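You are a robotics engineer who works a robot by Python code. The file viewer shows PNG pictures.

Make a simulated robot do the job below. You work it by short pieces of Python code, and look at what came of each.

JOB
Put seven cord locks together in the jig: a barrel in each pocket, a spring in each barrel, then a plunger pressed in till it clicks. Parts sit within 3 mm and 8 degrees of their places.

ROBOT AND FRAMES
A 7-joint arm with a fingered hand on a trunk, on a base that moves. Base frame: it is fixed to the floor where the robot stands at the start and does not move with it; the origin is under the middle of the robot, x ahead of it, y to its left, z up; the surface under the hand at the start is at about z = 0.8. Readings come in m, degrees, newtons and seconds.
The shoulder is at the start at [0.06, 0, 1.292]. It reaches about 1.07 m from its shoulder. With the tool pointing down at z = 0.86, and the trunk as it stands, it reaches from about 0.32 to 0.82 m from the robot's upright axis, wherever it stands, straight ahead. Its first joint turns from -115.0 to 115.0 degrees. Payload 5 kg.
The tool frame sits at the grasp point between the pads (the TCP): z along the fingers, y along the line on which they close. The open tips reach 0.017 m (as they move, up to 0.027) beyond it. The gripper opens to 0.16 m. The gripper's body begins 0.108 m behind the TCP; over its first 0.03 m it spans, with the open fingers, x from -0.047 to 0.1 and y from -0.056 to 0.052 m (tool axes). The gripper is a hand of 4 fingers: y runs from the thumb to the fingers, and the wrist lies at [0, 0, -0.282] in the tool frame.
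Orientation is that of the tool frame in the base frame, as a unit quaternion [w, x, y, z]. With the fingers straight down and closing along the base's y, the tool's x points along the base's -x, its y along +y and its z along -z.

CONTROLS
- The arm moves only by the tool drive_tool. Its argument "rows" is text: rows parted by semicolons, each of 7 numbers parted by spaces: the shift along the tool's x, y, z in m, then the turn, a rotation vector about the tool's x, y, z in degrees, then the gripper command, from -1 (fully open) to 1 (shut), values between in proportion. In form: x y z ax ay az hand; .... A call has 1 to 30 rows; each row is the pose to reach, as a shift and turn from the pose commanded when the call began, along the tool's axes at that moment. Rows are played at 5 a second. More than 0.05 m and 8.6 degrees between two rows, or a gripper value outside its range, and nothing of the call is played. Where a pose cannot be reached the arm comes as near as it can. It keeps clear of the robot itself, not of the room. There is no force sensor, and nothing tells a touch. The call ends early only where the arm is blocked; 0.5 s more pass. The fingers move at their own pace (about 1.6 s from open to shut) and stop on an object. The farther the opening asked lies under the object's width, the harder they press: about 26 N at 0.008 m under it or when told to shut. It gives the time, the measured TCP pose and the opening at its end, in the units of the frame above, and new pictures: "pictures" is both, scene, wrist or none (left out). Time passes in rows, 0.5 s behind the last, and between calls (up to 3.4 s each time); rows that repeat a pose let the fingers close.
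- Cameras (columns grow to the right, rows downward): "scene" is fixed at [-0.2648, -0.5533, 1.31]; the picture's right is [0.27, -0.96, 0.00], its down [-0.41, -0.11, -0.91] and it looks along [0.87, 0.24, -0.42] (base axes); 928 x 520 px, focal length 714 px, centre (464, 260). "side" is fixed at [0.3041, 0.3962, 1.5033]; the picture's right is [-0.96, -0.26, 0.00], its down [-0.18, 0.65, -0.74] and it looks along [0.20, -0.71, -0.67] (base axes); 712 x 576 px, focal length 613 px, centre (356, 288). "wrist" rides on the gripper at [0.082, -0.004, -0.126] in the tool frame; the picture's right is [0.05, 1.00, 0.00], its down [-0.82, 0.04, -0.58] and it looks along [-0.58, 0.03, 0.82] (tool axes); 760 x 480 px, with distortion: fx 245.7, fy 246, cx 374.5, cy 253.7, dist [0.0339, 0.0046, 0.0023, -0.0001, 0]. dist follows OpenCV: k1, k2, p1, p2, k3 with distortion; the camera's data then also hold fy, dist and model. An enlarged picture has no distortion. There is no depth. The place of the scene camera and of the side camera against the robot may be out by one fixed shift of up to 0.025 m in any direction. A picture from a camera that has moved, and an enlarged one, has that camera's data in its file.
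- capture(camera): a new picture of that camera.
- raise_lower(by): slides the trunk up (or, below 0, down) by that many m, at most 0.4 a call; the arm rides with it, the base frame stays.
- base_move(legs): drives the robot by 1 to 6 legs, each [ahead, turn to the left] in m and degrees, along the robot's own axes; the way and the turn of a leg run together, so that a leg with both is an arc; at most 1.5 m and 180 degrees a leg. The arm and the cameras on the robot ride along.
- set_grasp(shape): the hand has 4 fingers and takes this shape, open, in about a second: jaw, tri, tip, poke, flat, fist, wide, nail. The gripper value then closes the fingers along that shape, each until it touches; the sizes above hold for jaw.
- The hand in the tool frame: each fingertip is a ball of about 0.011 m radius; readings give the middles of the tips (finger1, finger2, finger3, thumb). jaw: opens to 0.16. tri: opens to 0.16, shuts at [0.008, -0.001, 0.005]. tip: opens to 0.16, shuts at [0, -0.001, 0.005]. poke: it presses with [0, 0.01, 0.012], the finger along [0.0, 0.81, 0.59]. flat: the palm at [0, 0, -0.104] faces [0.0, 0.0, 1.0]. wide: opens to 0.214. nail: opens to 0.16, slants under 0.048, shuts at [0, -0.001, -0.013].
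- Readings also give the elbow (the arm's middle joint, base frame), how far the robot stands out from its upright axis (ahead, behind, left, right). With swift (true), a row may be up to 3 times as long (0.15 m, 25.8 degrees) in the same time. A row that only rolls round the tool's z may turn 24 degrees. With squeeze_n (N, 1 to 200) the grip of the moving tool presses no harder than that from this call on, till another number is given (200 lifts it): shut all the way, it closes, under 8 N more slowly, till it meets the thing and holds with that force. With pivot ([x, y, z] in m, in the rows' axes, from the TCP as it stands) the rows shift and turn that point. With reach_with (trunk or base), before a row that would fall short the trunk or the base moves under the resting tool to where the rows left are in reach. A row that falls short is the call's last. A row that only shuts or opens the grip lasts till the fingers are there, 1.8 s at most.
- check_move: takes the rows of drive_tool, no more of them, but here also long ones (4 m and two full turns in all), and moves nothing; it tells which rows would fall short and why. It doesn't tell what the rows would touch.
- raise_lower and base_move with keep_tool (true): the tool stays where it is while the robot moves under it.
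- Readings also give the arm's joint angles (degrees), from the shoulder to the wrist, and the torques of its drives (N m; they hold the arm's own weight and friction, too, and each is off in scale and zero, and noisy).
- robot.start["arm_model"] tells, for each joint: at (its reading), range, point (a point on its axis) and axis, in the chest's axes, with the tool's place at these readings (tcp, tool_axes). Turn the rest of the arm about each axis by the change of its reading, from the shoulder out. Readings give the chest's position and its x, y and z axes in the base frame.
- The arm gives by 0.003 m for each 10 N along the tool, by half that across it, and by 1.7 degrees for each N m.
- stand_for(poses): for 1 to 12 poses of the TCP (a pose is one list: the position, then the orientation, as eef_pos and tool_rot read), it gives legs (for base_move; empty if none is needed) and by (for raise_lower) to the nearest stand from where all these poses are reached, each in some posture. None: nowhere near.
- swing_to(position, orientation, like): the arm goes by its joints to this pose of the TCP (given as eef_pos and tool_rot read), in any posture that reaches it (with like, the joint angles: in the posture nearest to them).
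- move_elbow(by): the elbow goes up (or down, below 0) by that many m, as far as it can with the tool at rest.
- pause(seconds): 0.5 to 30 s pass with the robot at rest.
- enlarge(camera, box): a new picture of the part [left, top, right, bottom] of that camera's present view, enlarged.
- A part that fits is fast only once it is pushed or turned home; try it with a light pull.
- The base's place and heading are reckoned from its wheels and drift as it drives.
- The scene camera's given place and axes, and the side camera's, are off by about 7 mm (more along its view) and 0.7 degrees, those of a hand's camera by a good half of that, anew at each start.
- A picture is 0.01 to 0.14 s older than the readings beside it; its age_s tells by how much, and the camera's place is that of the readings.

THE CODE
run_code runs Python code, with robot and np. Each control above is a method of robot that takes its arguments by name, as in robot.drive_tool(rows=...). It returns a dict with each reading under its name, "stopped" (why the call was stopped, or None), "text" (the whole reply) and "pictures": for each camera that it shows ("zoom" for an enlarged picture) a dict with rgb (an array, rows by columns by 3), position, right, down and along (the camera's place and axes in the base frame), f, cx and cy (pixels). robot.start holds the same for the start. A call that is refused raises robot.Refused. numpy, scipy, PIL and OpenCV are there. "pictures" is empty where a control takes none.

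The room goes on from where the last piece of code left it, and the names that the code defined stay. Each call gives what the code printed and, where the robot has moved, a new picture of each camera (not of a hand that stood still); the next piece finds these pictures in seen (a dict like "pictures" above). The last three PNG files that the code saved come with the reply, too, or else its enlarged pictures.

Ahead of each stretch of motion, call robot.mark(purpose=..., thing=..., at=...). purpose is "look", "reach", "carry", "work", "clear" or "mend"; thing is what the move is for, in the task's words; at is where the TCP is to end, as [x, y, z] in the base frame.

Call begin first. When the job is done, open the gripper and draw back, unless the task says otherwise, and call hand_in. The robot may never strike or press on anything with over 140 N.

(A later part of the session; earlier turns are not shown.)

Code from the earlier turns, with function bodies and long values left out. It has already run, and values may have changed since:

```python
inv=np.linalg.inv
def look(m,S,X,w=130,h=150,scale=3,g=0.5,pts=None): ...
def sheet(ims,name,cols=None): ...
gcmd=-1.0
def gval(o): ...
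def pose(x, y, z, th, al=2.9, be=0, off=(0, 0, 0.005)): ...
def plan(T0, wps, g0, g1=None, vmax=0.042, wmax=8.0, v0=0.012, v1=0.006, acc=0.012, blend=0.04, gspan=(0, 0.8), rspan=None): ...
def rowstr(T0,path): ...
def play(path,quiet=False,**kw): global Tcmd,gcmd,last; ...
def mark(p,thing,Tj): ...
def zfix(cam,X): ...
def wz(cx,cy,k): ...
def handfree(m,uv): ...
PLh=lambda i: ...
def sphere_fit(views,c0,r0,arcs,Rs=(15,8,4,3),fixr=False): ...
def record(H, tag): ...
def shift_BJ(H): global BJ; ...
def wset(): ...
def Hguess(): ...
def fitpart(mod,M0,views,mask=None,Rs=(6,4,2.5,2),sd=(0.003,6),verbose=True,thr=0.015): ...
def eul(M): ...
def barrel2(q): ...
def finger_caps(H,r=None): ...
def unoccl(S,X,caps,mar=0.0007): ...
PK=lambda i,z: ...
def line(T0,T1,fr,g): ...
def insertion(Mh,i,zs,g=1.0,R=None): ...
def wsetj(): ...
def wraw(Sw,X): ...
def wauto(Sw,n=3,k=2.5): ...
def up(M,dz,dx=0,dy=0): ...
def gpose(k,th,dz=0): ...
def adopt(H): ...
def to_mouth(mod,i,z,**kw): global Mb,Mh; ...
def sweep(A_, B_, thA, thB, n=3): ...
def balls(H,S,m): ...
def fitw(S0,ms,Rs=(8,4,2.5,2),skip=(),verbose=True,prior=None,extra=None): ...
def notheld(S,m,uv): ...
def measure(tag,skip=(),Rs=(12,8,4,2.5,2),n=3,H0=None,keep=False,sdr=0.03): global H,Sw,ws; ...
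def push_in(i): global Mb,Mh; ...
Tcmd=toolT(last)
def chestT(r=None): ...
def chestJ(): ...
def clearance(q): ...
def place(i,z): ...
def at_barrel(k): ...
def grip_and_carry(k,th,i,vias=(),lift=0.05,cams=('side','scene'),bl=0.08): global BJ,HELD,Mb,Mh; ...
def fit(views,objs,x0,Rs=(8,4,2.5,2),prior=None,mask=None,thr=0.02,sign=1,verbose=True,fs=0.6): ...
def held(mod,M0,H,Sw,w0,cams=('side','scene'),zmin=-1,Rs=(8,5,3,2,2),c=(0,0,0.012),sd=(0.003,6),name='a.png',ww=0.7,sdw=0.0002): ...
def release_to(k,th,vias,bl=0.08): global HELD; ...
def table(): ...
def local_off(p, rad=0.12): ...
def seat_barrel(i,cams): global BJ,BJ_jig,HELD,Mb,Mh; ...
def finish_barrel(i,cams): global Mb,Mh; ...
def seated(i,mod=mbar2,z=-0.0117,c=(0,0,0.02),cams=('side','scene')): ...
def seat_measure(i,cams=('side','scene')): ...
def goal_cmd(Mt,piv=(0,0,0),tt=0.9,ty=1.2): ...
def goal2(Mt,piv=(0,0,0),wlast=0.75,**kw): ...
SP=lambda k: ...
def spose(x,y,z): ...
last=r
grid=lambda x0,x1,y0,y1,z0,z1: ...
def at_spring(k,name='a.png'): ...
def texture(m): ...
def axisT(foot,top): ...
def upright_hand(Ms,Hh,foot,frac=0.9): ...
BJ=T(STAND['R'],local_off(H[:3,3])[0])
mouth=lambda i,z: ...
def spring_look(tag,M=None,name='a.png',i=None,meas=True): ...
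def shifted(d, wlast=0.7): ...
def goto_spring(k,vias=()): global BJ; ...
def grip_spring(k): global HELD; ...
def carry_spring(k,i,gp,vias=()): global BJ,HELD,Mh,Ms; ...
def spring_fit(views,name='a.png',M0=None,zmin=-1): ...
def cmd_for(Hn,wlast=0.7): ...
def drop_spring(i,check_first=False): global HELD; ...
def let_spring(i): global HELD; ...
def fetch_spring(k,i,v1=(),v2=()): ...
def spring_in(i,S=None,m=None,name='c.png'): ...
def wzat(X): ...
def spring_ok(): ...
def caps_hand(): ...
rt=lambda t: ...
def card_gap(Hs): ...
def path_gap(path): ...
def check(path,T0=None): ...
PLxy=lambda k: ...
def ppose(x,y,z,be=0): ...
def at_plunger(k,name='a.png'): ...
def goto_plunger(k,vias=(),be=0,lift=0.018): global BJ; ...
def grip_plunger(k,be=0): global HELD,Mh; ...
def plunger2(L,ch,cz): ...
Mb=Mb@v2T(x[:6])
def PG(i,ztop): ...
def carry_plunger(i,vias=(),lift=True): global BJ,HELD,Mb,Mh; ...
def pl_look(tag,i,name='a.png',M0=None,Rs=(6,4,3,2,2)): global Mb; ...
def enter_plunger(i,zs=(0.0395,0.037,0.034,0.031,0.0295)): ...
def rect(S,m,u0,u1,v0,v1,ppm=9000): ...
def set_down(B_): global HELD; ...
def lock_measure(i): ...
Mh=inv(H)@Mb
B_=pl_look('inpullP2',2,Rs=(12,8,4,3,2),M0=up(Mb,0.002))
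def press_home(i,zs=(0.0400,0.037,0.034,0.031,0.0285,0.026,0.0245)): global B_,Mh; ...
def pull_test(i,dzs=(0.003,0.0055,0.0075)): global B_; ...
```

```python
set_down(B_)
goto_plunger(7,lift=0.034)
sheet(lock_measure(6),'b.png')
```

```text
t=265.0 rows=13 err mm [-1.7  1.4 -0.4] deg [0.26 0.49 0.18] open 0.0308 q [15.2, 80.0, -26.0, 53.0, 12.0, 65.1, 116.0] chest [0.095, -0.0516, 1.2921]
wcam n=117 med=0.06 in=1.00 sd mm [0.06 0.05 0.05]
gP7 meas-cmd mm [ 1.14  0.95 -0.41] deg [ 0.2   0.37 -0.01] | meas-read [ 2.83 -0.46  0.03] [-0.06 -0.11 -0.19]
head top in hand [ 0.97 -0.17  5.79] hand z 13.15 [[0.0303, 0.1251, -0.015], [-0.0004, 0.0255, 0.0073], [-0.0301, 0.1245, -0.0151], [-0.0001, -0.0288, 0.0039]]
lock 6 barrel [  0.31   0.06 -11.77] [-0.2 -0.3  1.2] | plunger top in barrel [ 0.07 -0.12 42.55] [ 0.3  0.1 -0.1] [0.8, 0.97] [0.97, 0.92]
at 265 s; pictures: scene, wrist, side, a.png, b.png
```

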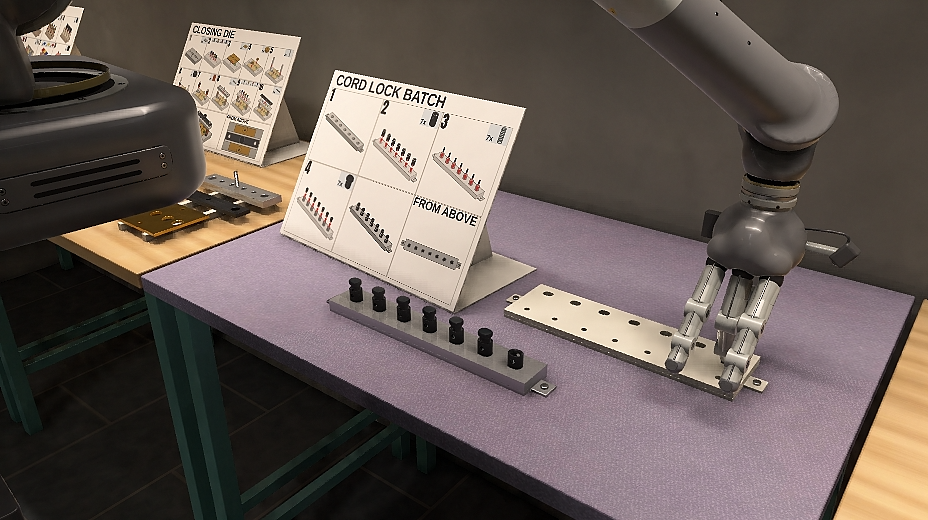

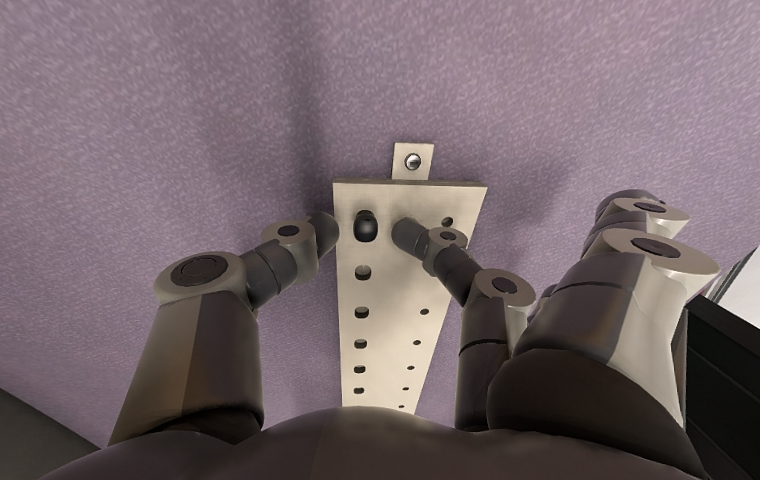

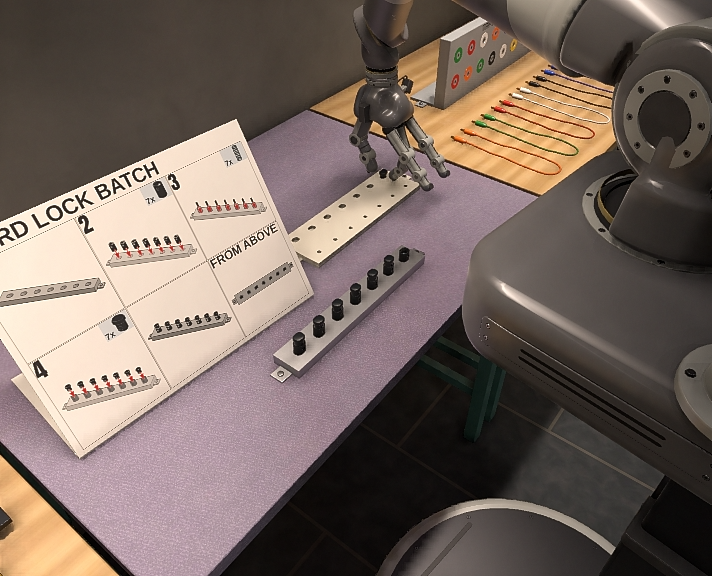

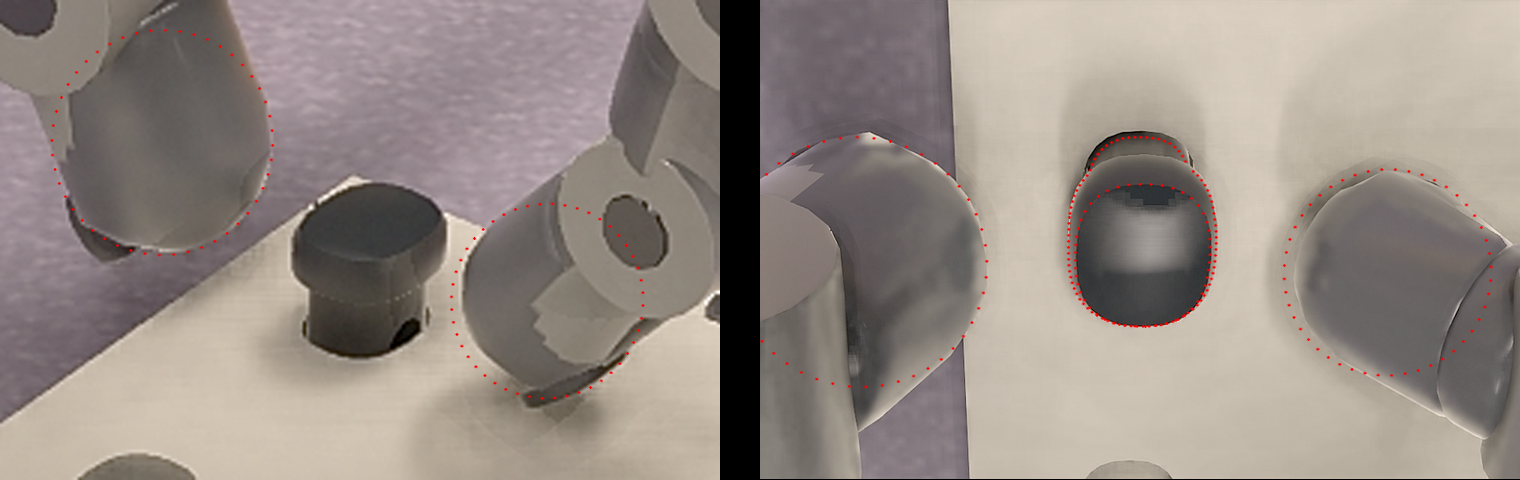

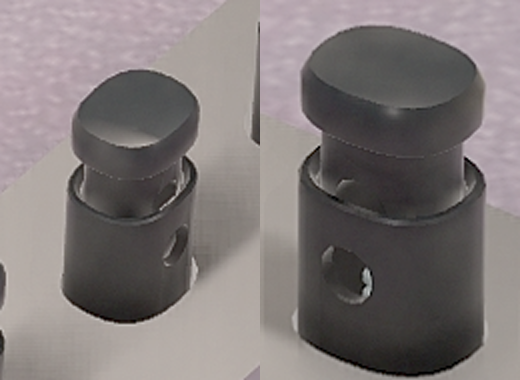

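```python
ZP=0.0084
gp=grip_plunger(7)
assert 0.009<last['opening']<0.016
carry_plunger(7)
print(eul(Mb), Mh[:3,3]*1000, eul(Mh))
```

```text
0.0129 [[0.0297, 0.1088, -0.0029], [0.0004, 0.0138, 0.0058], [-0.0297, 0.1082, -0.0023], [-0.0007, -0.0199, 0.0045]]
t=270.2 rows=14 err mm [-1.5  1.1  0.8] deg [ 0.22  0.56 -0.12] open 0.0126 q [3.2, 50.2, -17.6, 117.8, 30.5, 23.9, 114.5] chest [0.0944, -0.0509, 1.2925]
wcam n=253 med=0.14 in=0.89 sd mm [0.04 0.04 0.04]
hovP7 meas-cmd mm [ 0.23 -0.03 -0.21] deg [ 0.12  0.55 -0.17] | meas-read [ 1.73 -1.1  -1.03] [-0.1  -0.01 -0.05]
fit [(0, 118, 0.22, 0.87), (1, 59, 0.3, 0.88), (2, 43, 0.23, 0.72)]
part mm [   0.36 -135.96   44.24] deg [-0.26  0.04  3.77] wrist disagrees [-0.05  0.07  0.12]
foot - mouth [ 0.77 -0.61  5.74] [[0.0299, 0.0947, 0.0052], [0.0004, 0.0138, 0.0058], [-0.0302, 0.0959, 0.0055], [-0.0007, -0.0199, 0.0045]]
[-0.2553  0.0402  3.7744] [ 0.5202 -1.7428  4.05  ] [179.5071   3.6949 -91.4265]
at 270 s; pictures: scene, wrist, side, a.png
```

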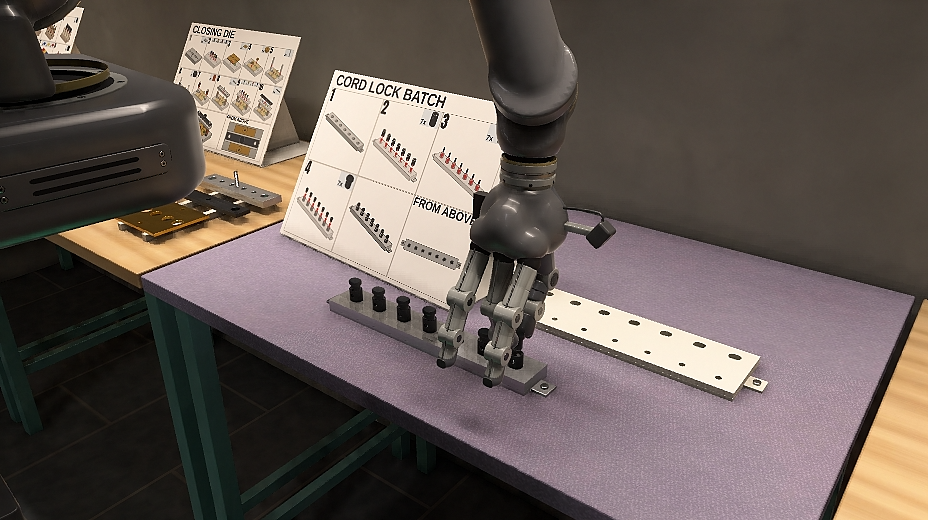

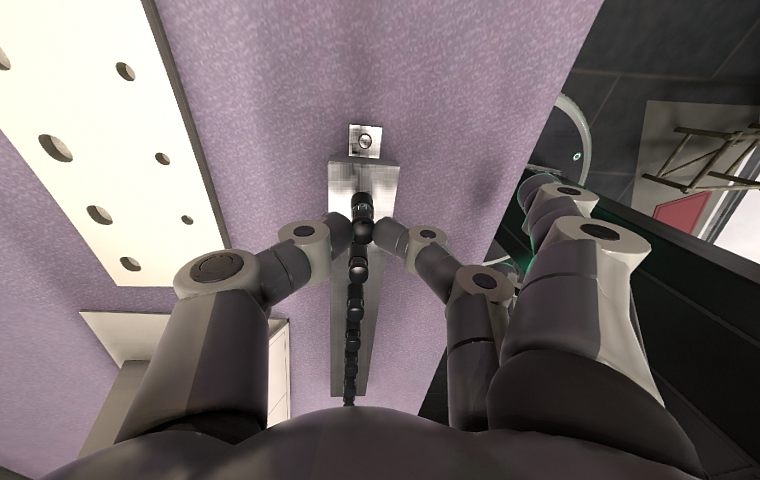

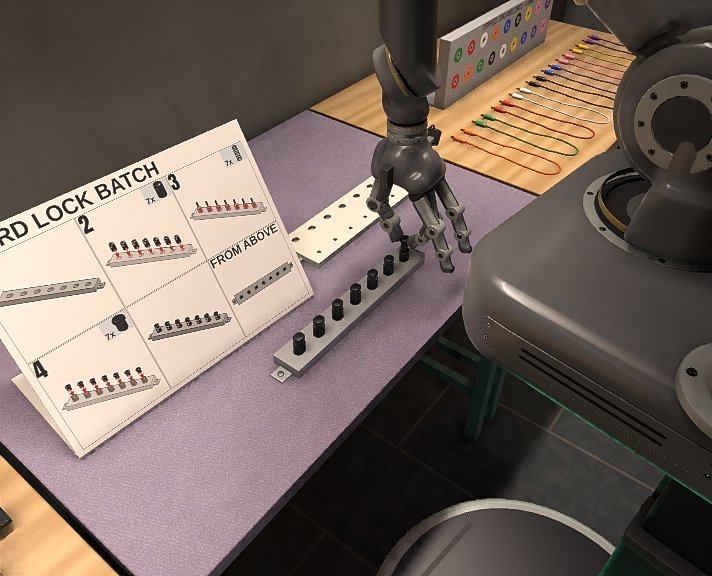

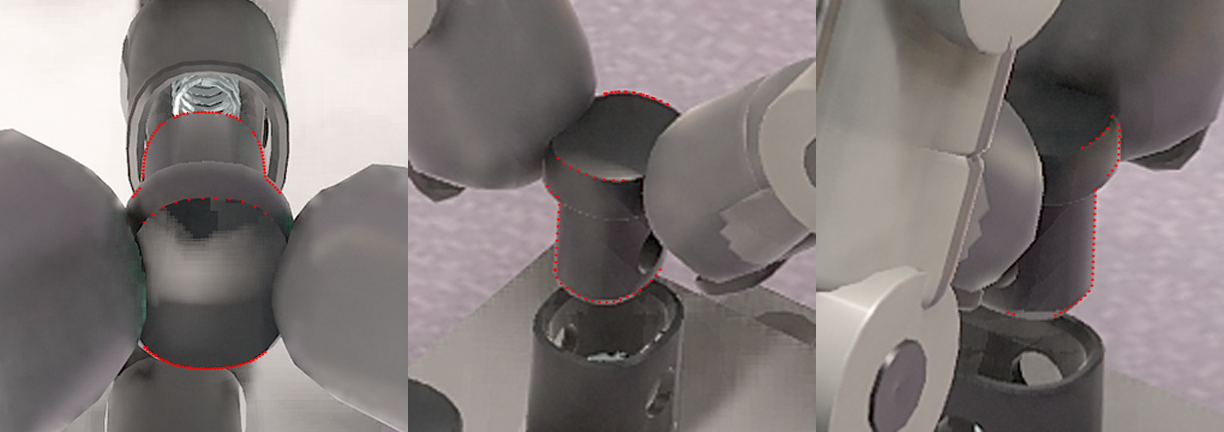

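```python
press_home(7,zs=(0.0410,0.0375,0.034,0.031,0.0285,0.026,0.0245))
if abs((Mb[2,3]-B_[2,3])-0.0425)<0.0004: pull_test(7,(0.003,0.006,0.008))
```

```text
t=272.0 rows=7 err mm [-2.2  2.1  4.9] deg [ 0.16  0.46 -0.11] open 0.0121 q [4.3, 52.3, -16.2, 116.9, 32.0, 22.1, 114.1] chest [0.0939, -0.0504, 1.2926]
wcam n=211 med=0.13 in=0.89 sd mm [0.05 0.04 0.04]
pressP7 meas-cmd mm [0.87 0.   3.88] deg [ 0.17  0.44 -0.19] | meas-read [ 3.05 -2.07 -1.02] [ 0.01 -0.02 -0.08]
fit [(0, 58, 0.11, 1.0), (1, 31, 0.12, 1.0), (2, 20, 0.57, 0.75)]
part mm [  -0.72 -135.25   30.32] deg [ 0.22 -0.    2.4 ] wrist disagrees [ 0.11 -0.02 -0.01]
slip in hand [-0.99  0.15  1.77] barrel [  0.35   0.05 -10.33] [ 0.7 -2.5  5.6] 0.0121 [0.0004, 0.0138, 0.0058] [0.0004, -0.0187, 0.0023] torq [-0.42, -17.79, -1.35, -5.05, -0.34, 0.0, 0.04]
top over foot 40.651702657937314
at 272 s; pictures: scene, wrist, side, a.png
```

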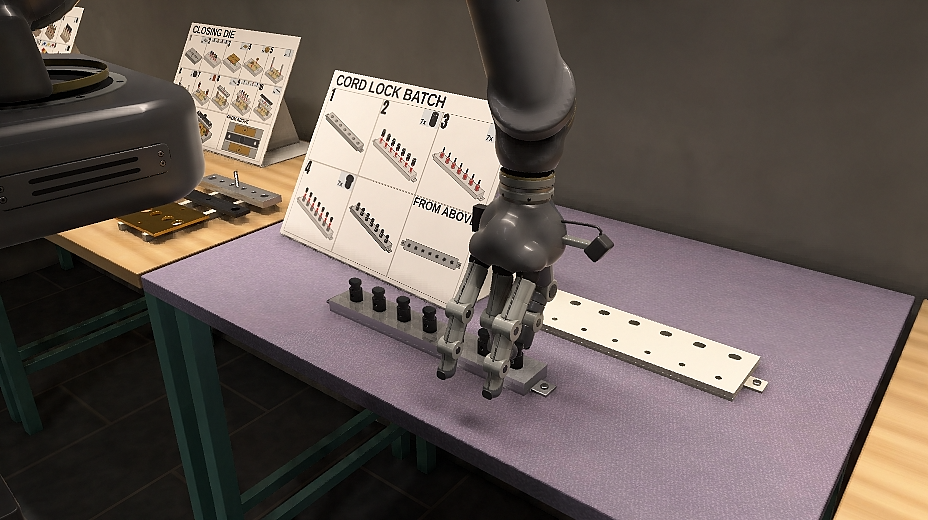

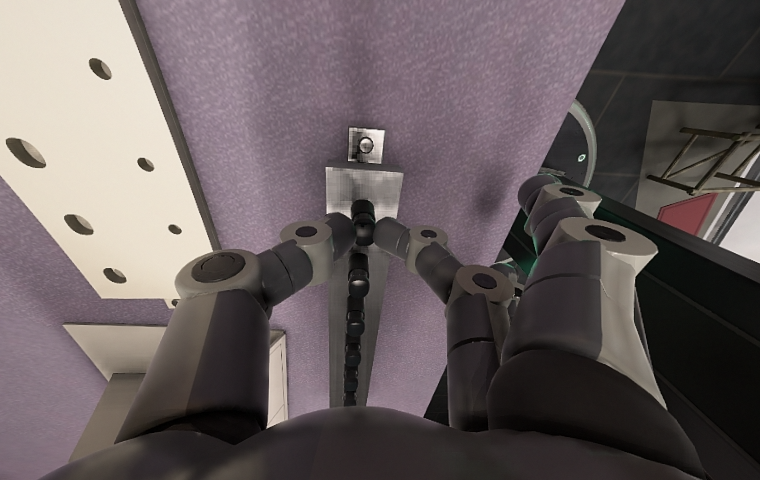

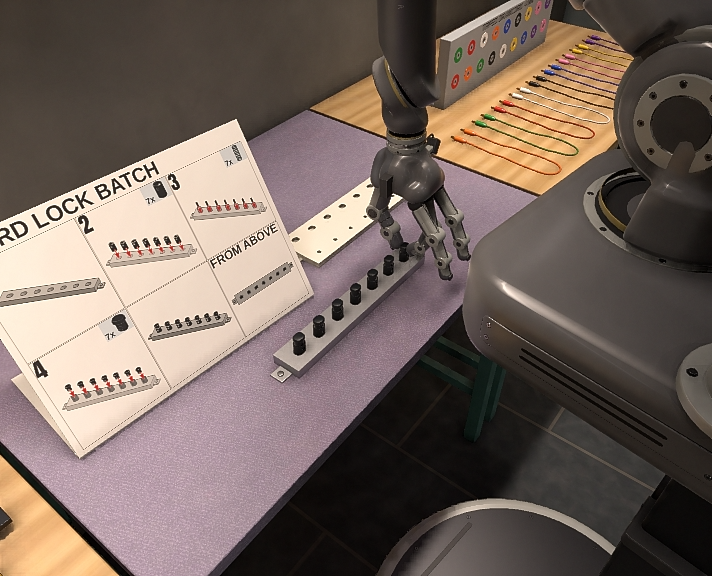

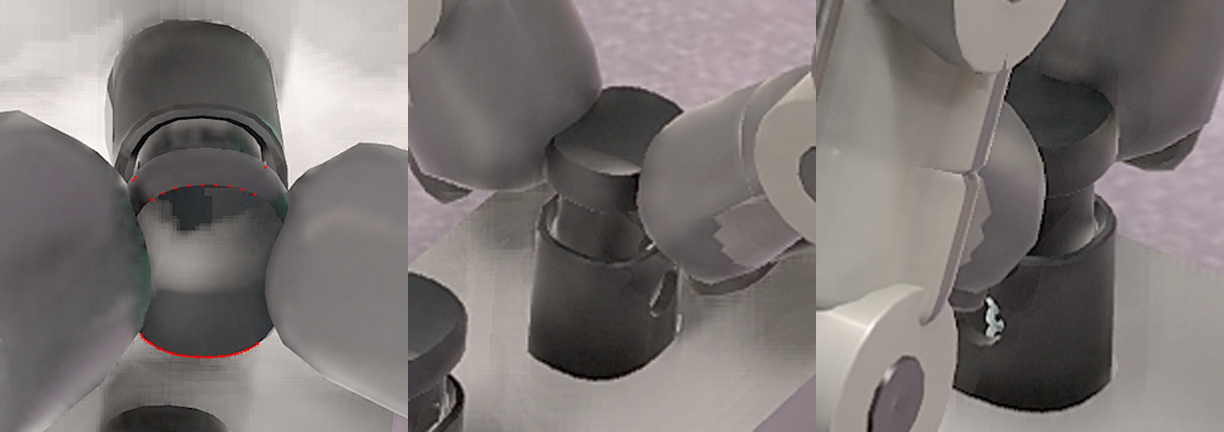

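```python
def snap7():
    vs=[zfix(cm,mouth(7,0.016)) for cm in('side','scene')]
    return [look(m,S,mouth(7,0.012),*((130,150,3) if m['f']<4000 else (156,180,2.5)),0.55) for S,m in vs]
bef=snap7()
pull_test(7,(0.003,0.006,0.008))
aft=snap7()
sheet([bef[0],aft[0],bef[1],aft[1]],'b.png')
```

```text
t=273.0 rows=3 err mm [-2.   1.8 -0.7] deg [ 0.22  0.56 -0.12] open 0.012 q [3.9, 51.8, -16.6, 117.3, 31.8, 22.5, 114.1] chest [0.0944, -0.0509, 1.2924]
wcam n=216 med=0.14 in=0.91 sd mm [0.04 0.04 0.03]
inpullP7 meas-cmd mm [ 0.23  0.19 -0.5 ] deg [ 0.14  0.51 -0.19] | meas-read [ 2.25 -1.65  0.19] [-0.08 -0.04 -0.07]
fit [(0, 62, 0.12, 1.0), (1, 32, 0.16, 1.0), (2, 24, 0.47, 0.71)]
part mm [  -0.34 -134.87   32.46] deg [0.03 0.02 3.12] wrist disagrees [ 0.14  0.   -0.  ]
slip in hand [ 0.52 -0.01 -1.47] barrel [ 0.76  0.28 -9.71] [ 0.2 -2.2  7. ] 0.012 [0.0004, 0.0138, 0.0058] [0.0009, -0.0192, 0.0032] torq [0.59, -21.18, -2.28, -5.0, -0.26, 0.09, -0.04]
top over foot 42.1761426755842
at 273 s; pictures: scene, wrist, side, a.png, b.png
```

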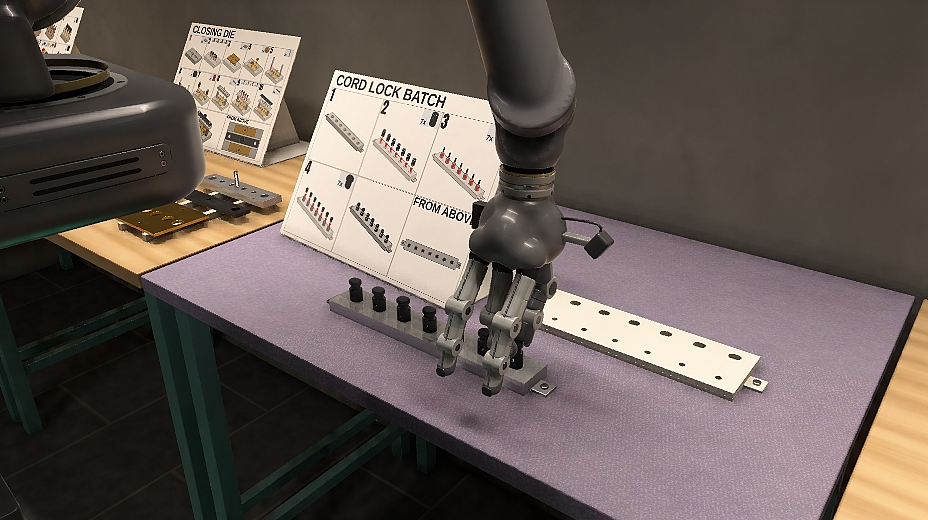

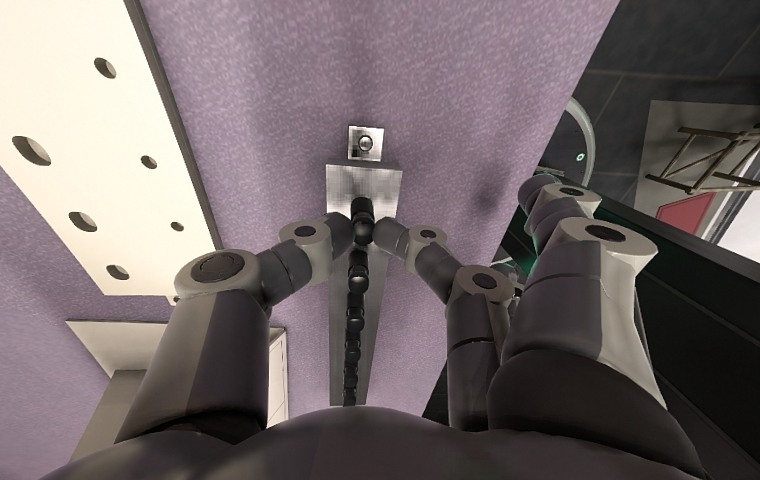

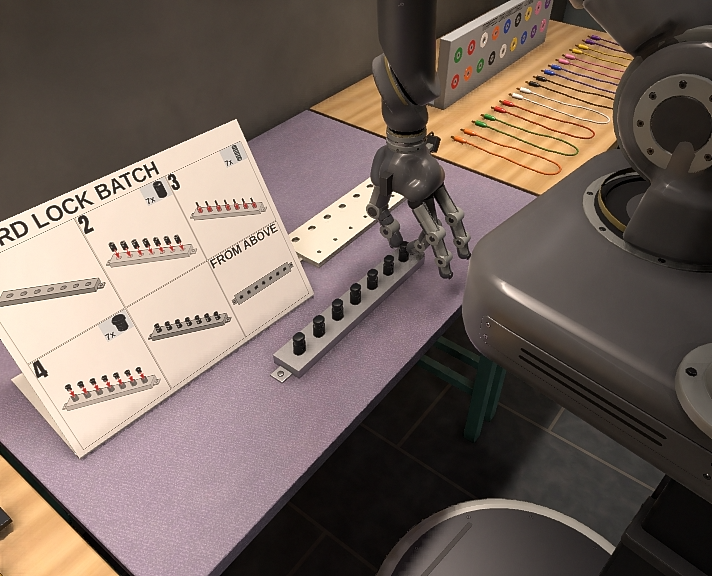

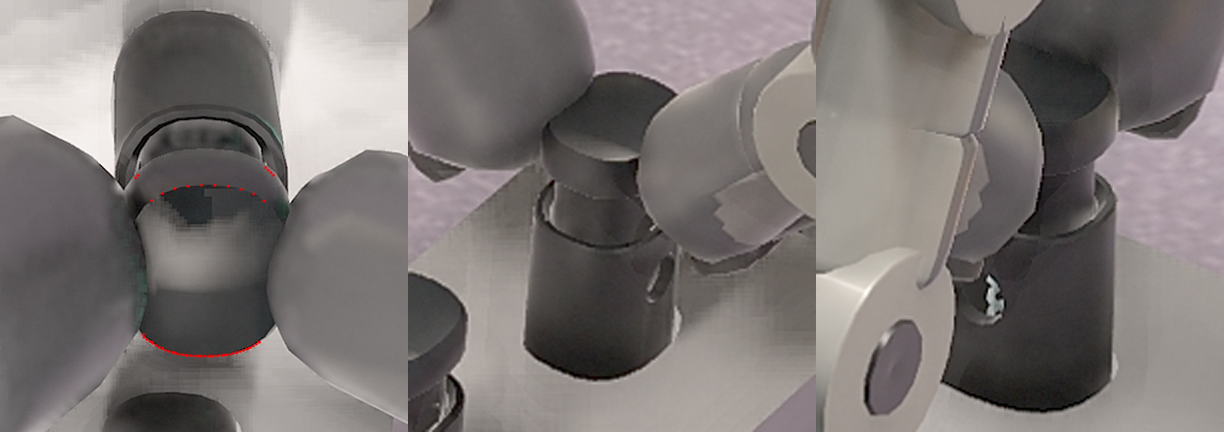

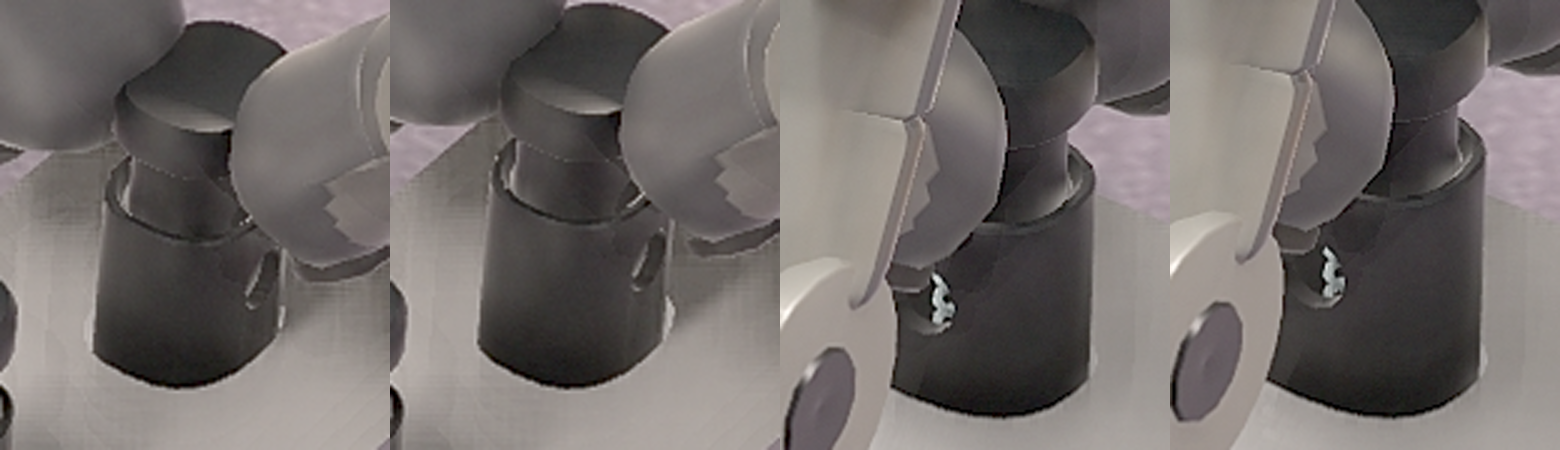

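```python
B7=B_.copy();B7[2,3]=Mb[2,3]-0.04255
set_down(B7)
Hc=Hguess();end=up(Hc,0.15,dx=0.01,dy=-0.03)
path=plan(Tcmd,[BJ@up(Hc,0.05),BJ@end],gcmd,-1.0,v0=0.008,v1=0.006,acc=0.009,blend=[0.025],gspan=(0.3,1.0))
ck=check(path);print(ck,path_gap(path),[(round((inv(BJ)@M)[2,3],3),round(g,2)) for M,g in path]);assert ck.startswith('every')
mark('clear','cord locks',end);play(path)
ims=[lock_measure(i) for i in range(1,8)]
sheet([a for a,b in ims]+[b for a,b in ims],'b.png',7)
```

```text
every row is in reach
fingertips at the last pose, as now bent (base frame): [[0.301, -0.426, 1.025], [0.401, -0.431, 0.998], [0.321, -0.37, 1.025], [0.454, -0.45, 0.997]] (144.8, array([ 0.   , -0.052, -0.055]), array([-0.002, -0.135,  0.047])) [(np.float64(0.047), np.float64(0.6)), (np.float64(0.068), np.float64(0.6)), (np.float64(0.097), np.float64(0.31)), (np.float64(0.131), np.float64(-0.02)), (np.float64(0.157), np.float64(-0.35)), (np.float64(0.175), np.float64(-0.67)), (np.float64(0.185), np.float64(-1.0))]
t=277.0 rows=7 err mm [-0.4  2.2  0.7] deg [ 0.25  0.4  -0.12] open 0.1181 q [-4.0, 35.3, -30.1, 117.7, 14.6, 43.0, 116.2] chest [0.0953, -0.052, 1.2904]
lock 1 barrel [ -0.42  -0.52 -11.73] [-0.2 -0.2 -0.7] | plunger top in barrel [ 0.02 -0.06 42.49] [ 0.2 -0.  -0.5] [0.9, 0.86] [0.98, 0.88]
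lock 2 barrel [ -0.13  -0.02 -11.79] [-0.  -0.3  0.2] | plunger top in barrel [ 0.08 -0.03 42.58] [ 0.1  0.1 -0.5] [0.88, 0.9] [0.99, 0.9]
lock 3 barrel [  0.46   0.26 -11.74] [ 0.1 -0.1  0.2] | plunger top in barrel [ 0.02  0.01 42.52] [-0.  -0.2  0. ] [0.83, 0.97] [0.95, 0.9]
lock 4 barrel [  0.49  -0.05 -11.74] [ 0.1 -0.2 -0.2] | plunger top in barrel [ 0.06  0.03 42.51] [-0.1  0.   0.3] [0.88, 0.94] [0.99, 0.9]
lock 5 barrel [  0.41   0.28 -11.79] [ 0.1 -0.2  0.5] | plunger top in barrel [ 0.01  0.01 42.56] [-0.1 -0.1  0.1] [0.85, 0.89] [0.98, 0.88]
lock 6 barrel [  0.32   0.07 -11.76] [-0.2 -0.3  1.2] | plunger top in barrel [ 0.09 -0.14 42.53] [ 0.3  0.2 -0.1] [0.78, 0.95] [0.97, 0.93]
lock 7 barrel [  0.39   0.04 -11.75] [-0.5 -0.3  2.6] | plunger top in barrel [ 0.1  -0.16 42.52] [0.6 0.2 0.1] [0.68, 0.94] [0.98, 0.93]
at 277 s; pictures: scene, wrist, side, b.png
```

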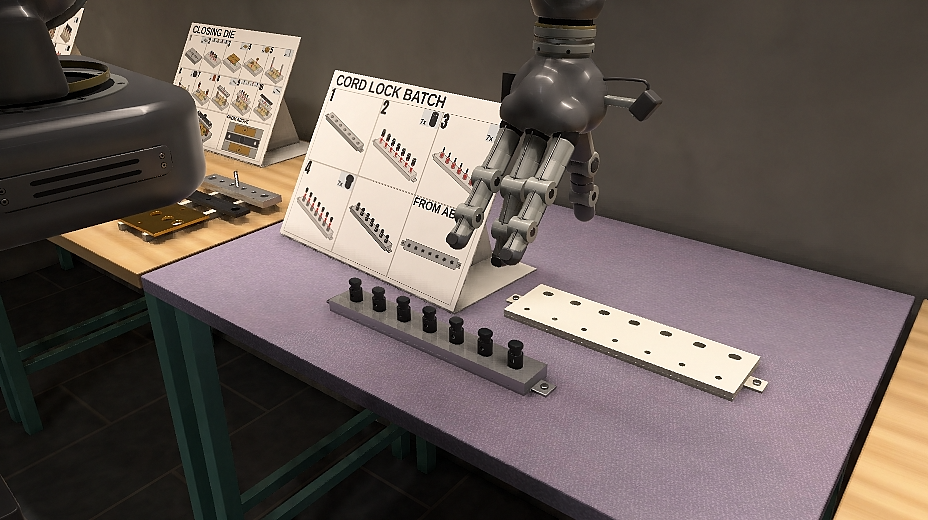

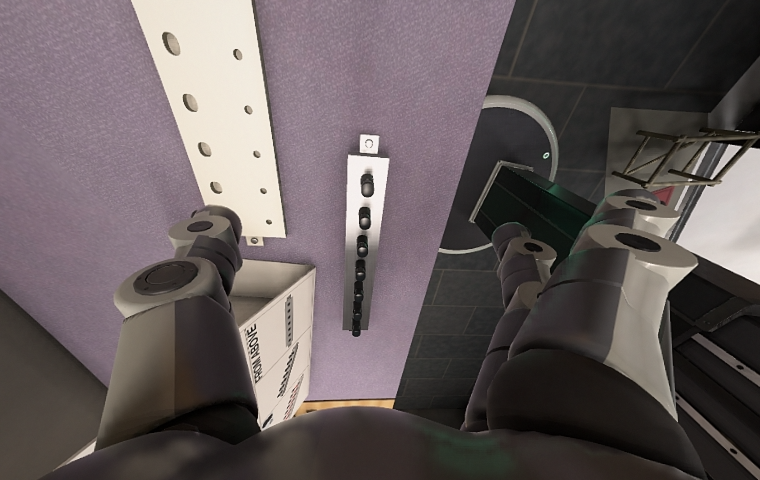

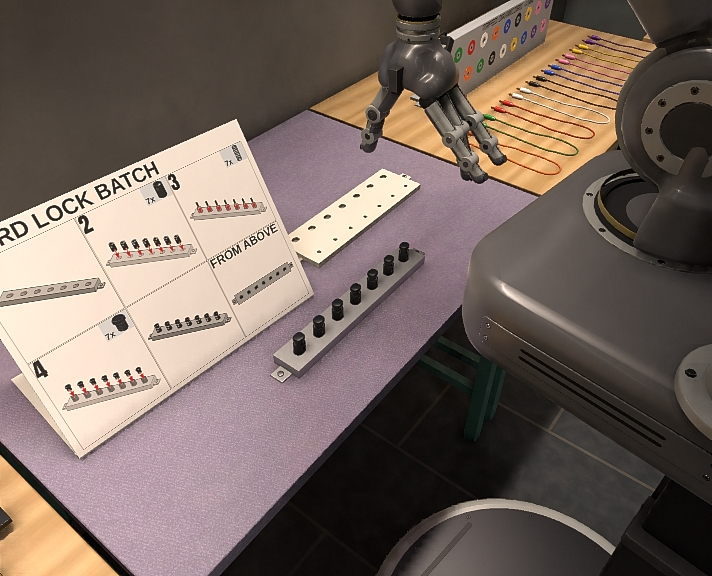

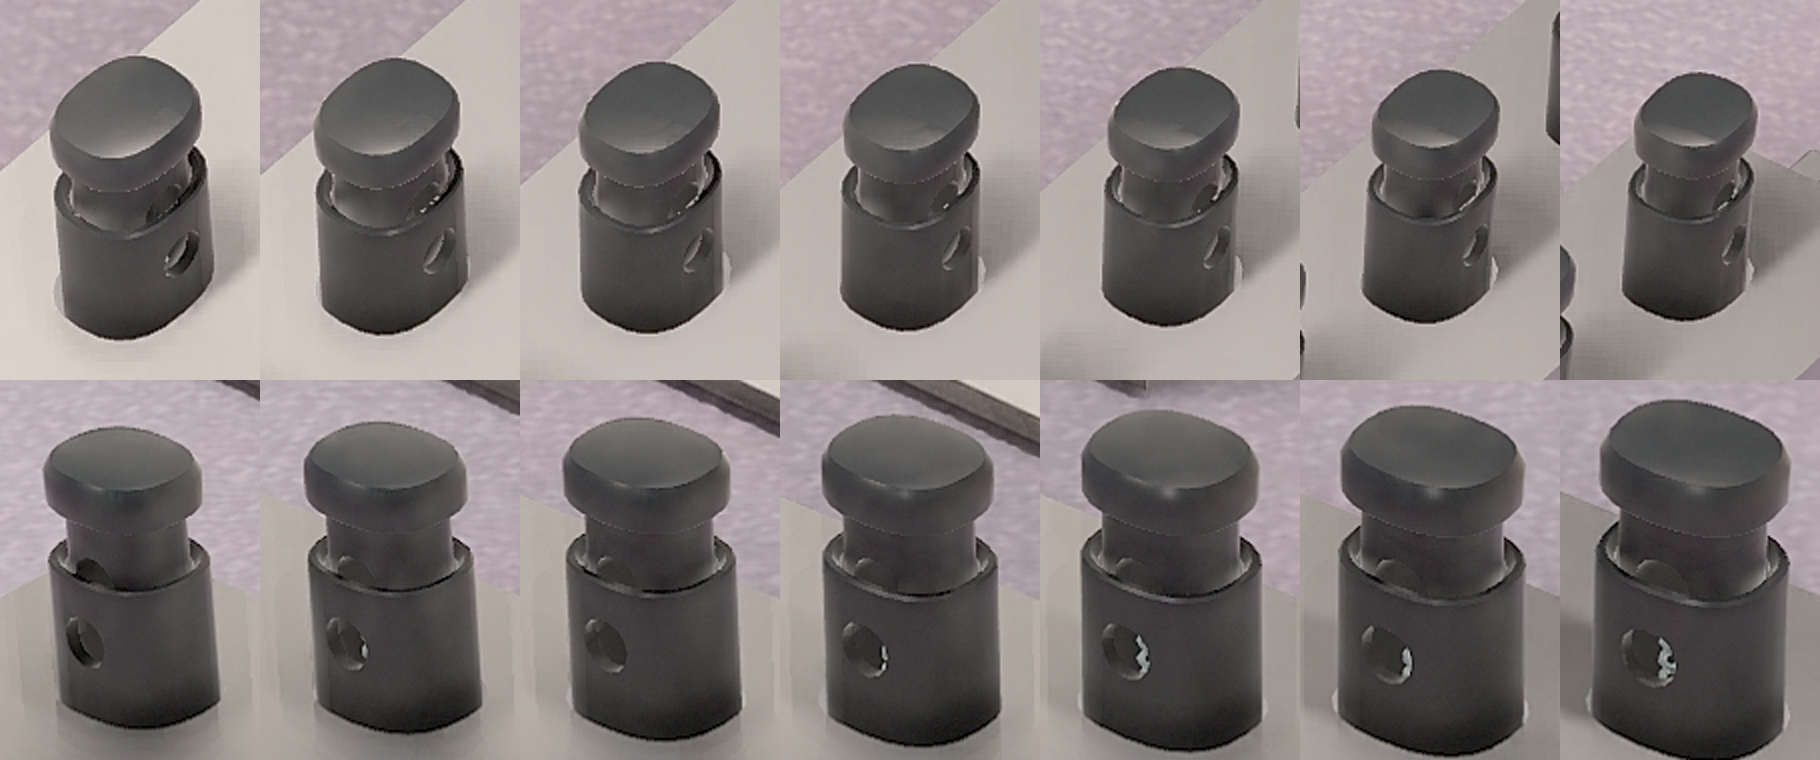

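Request:
hand_in()

```text
Handed in.
```

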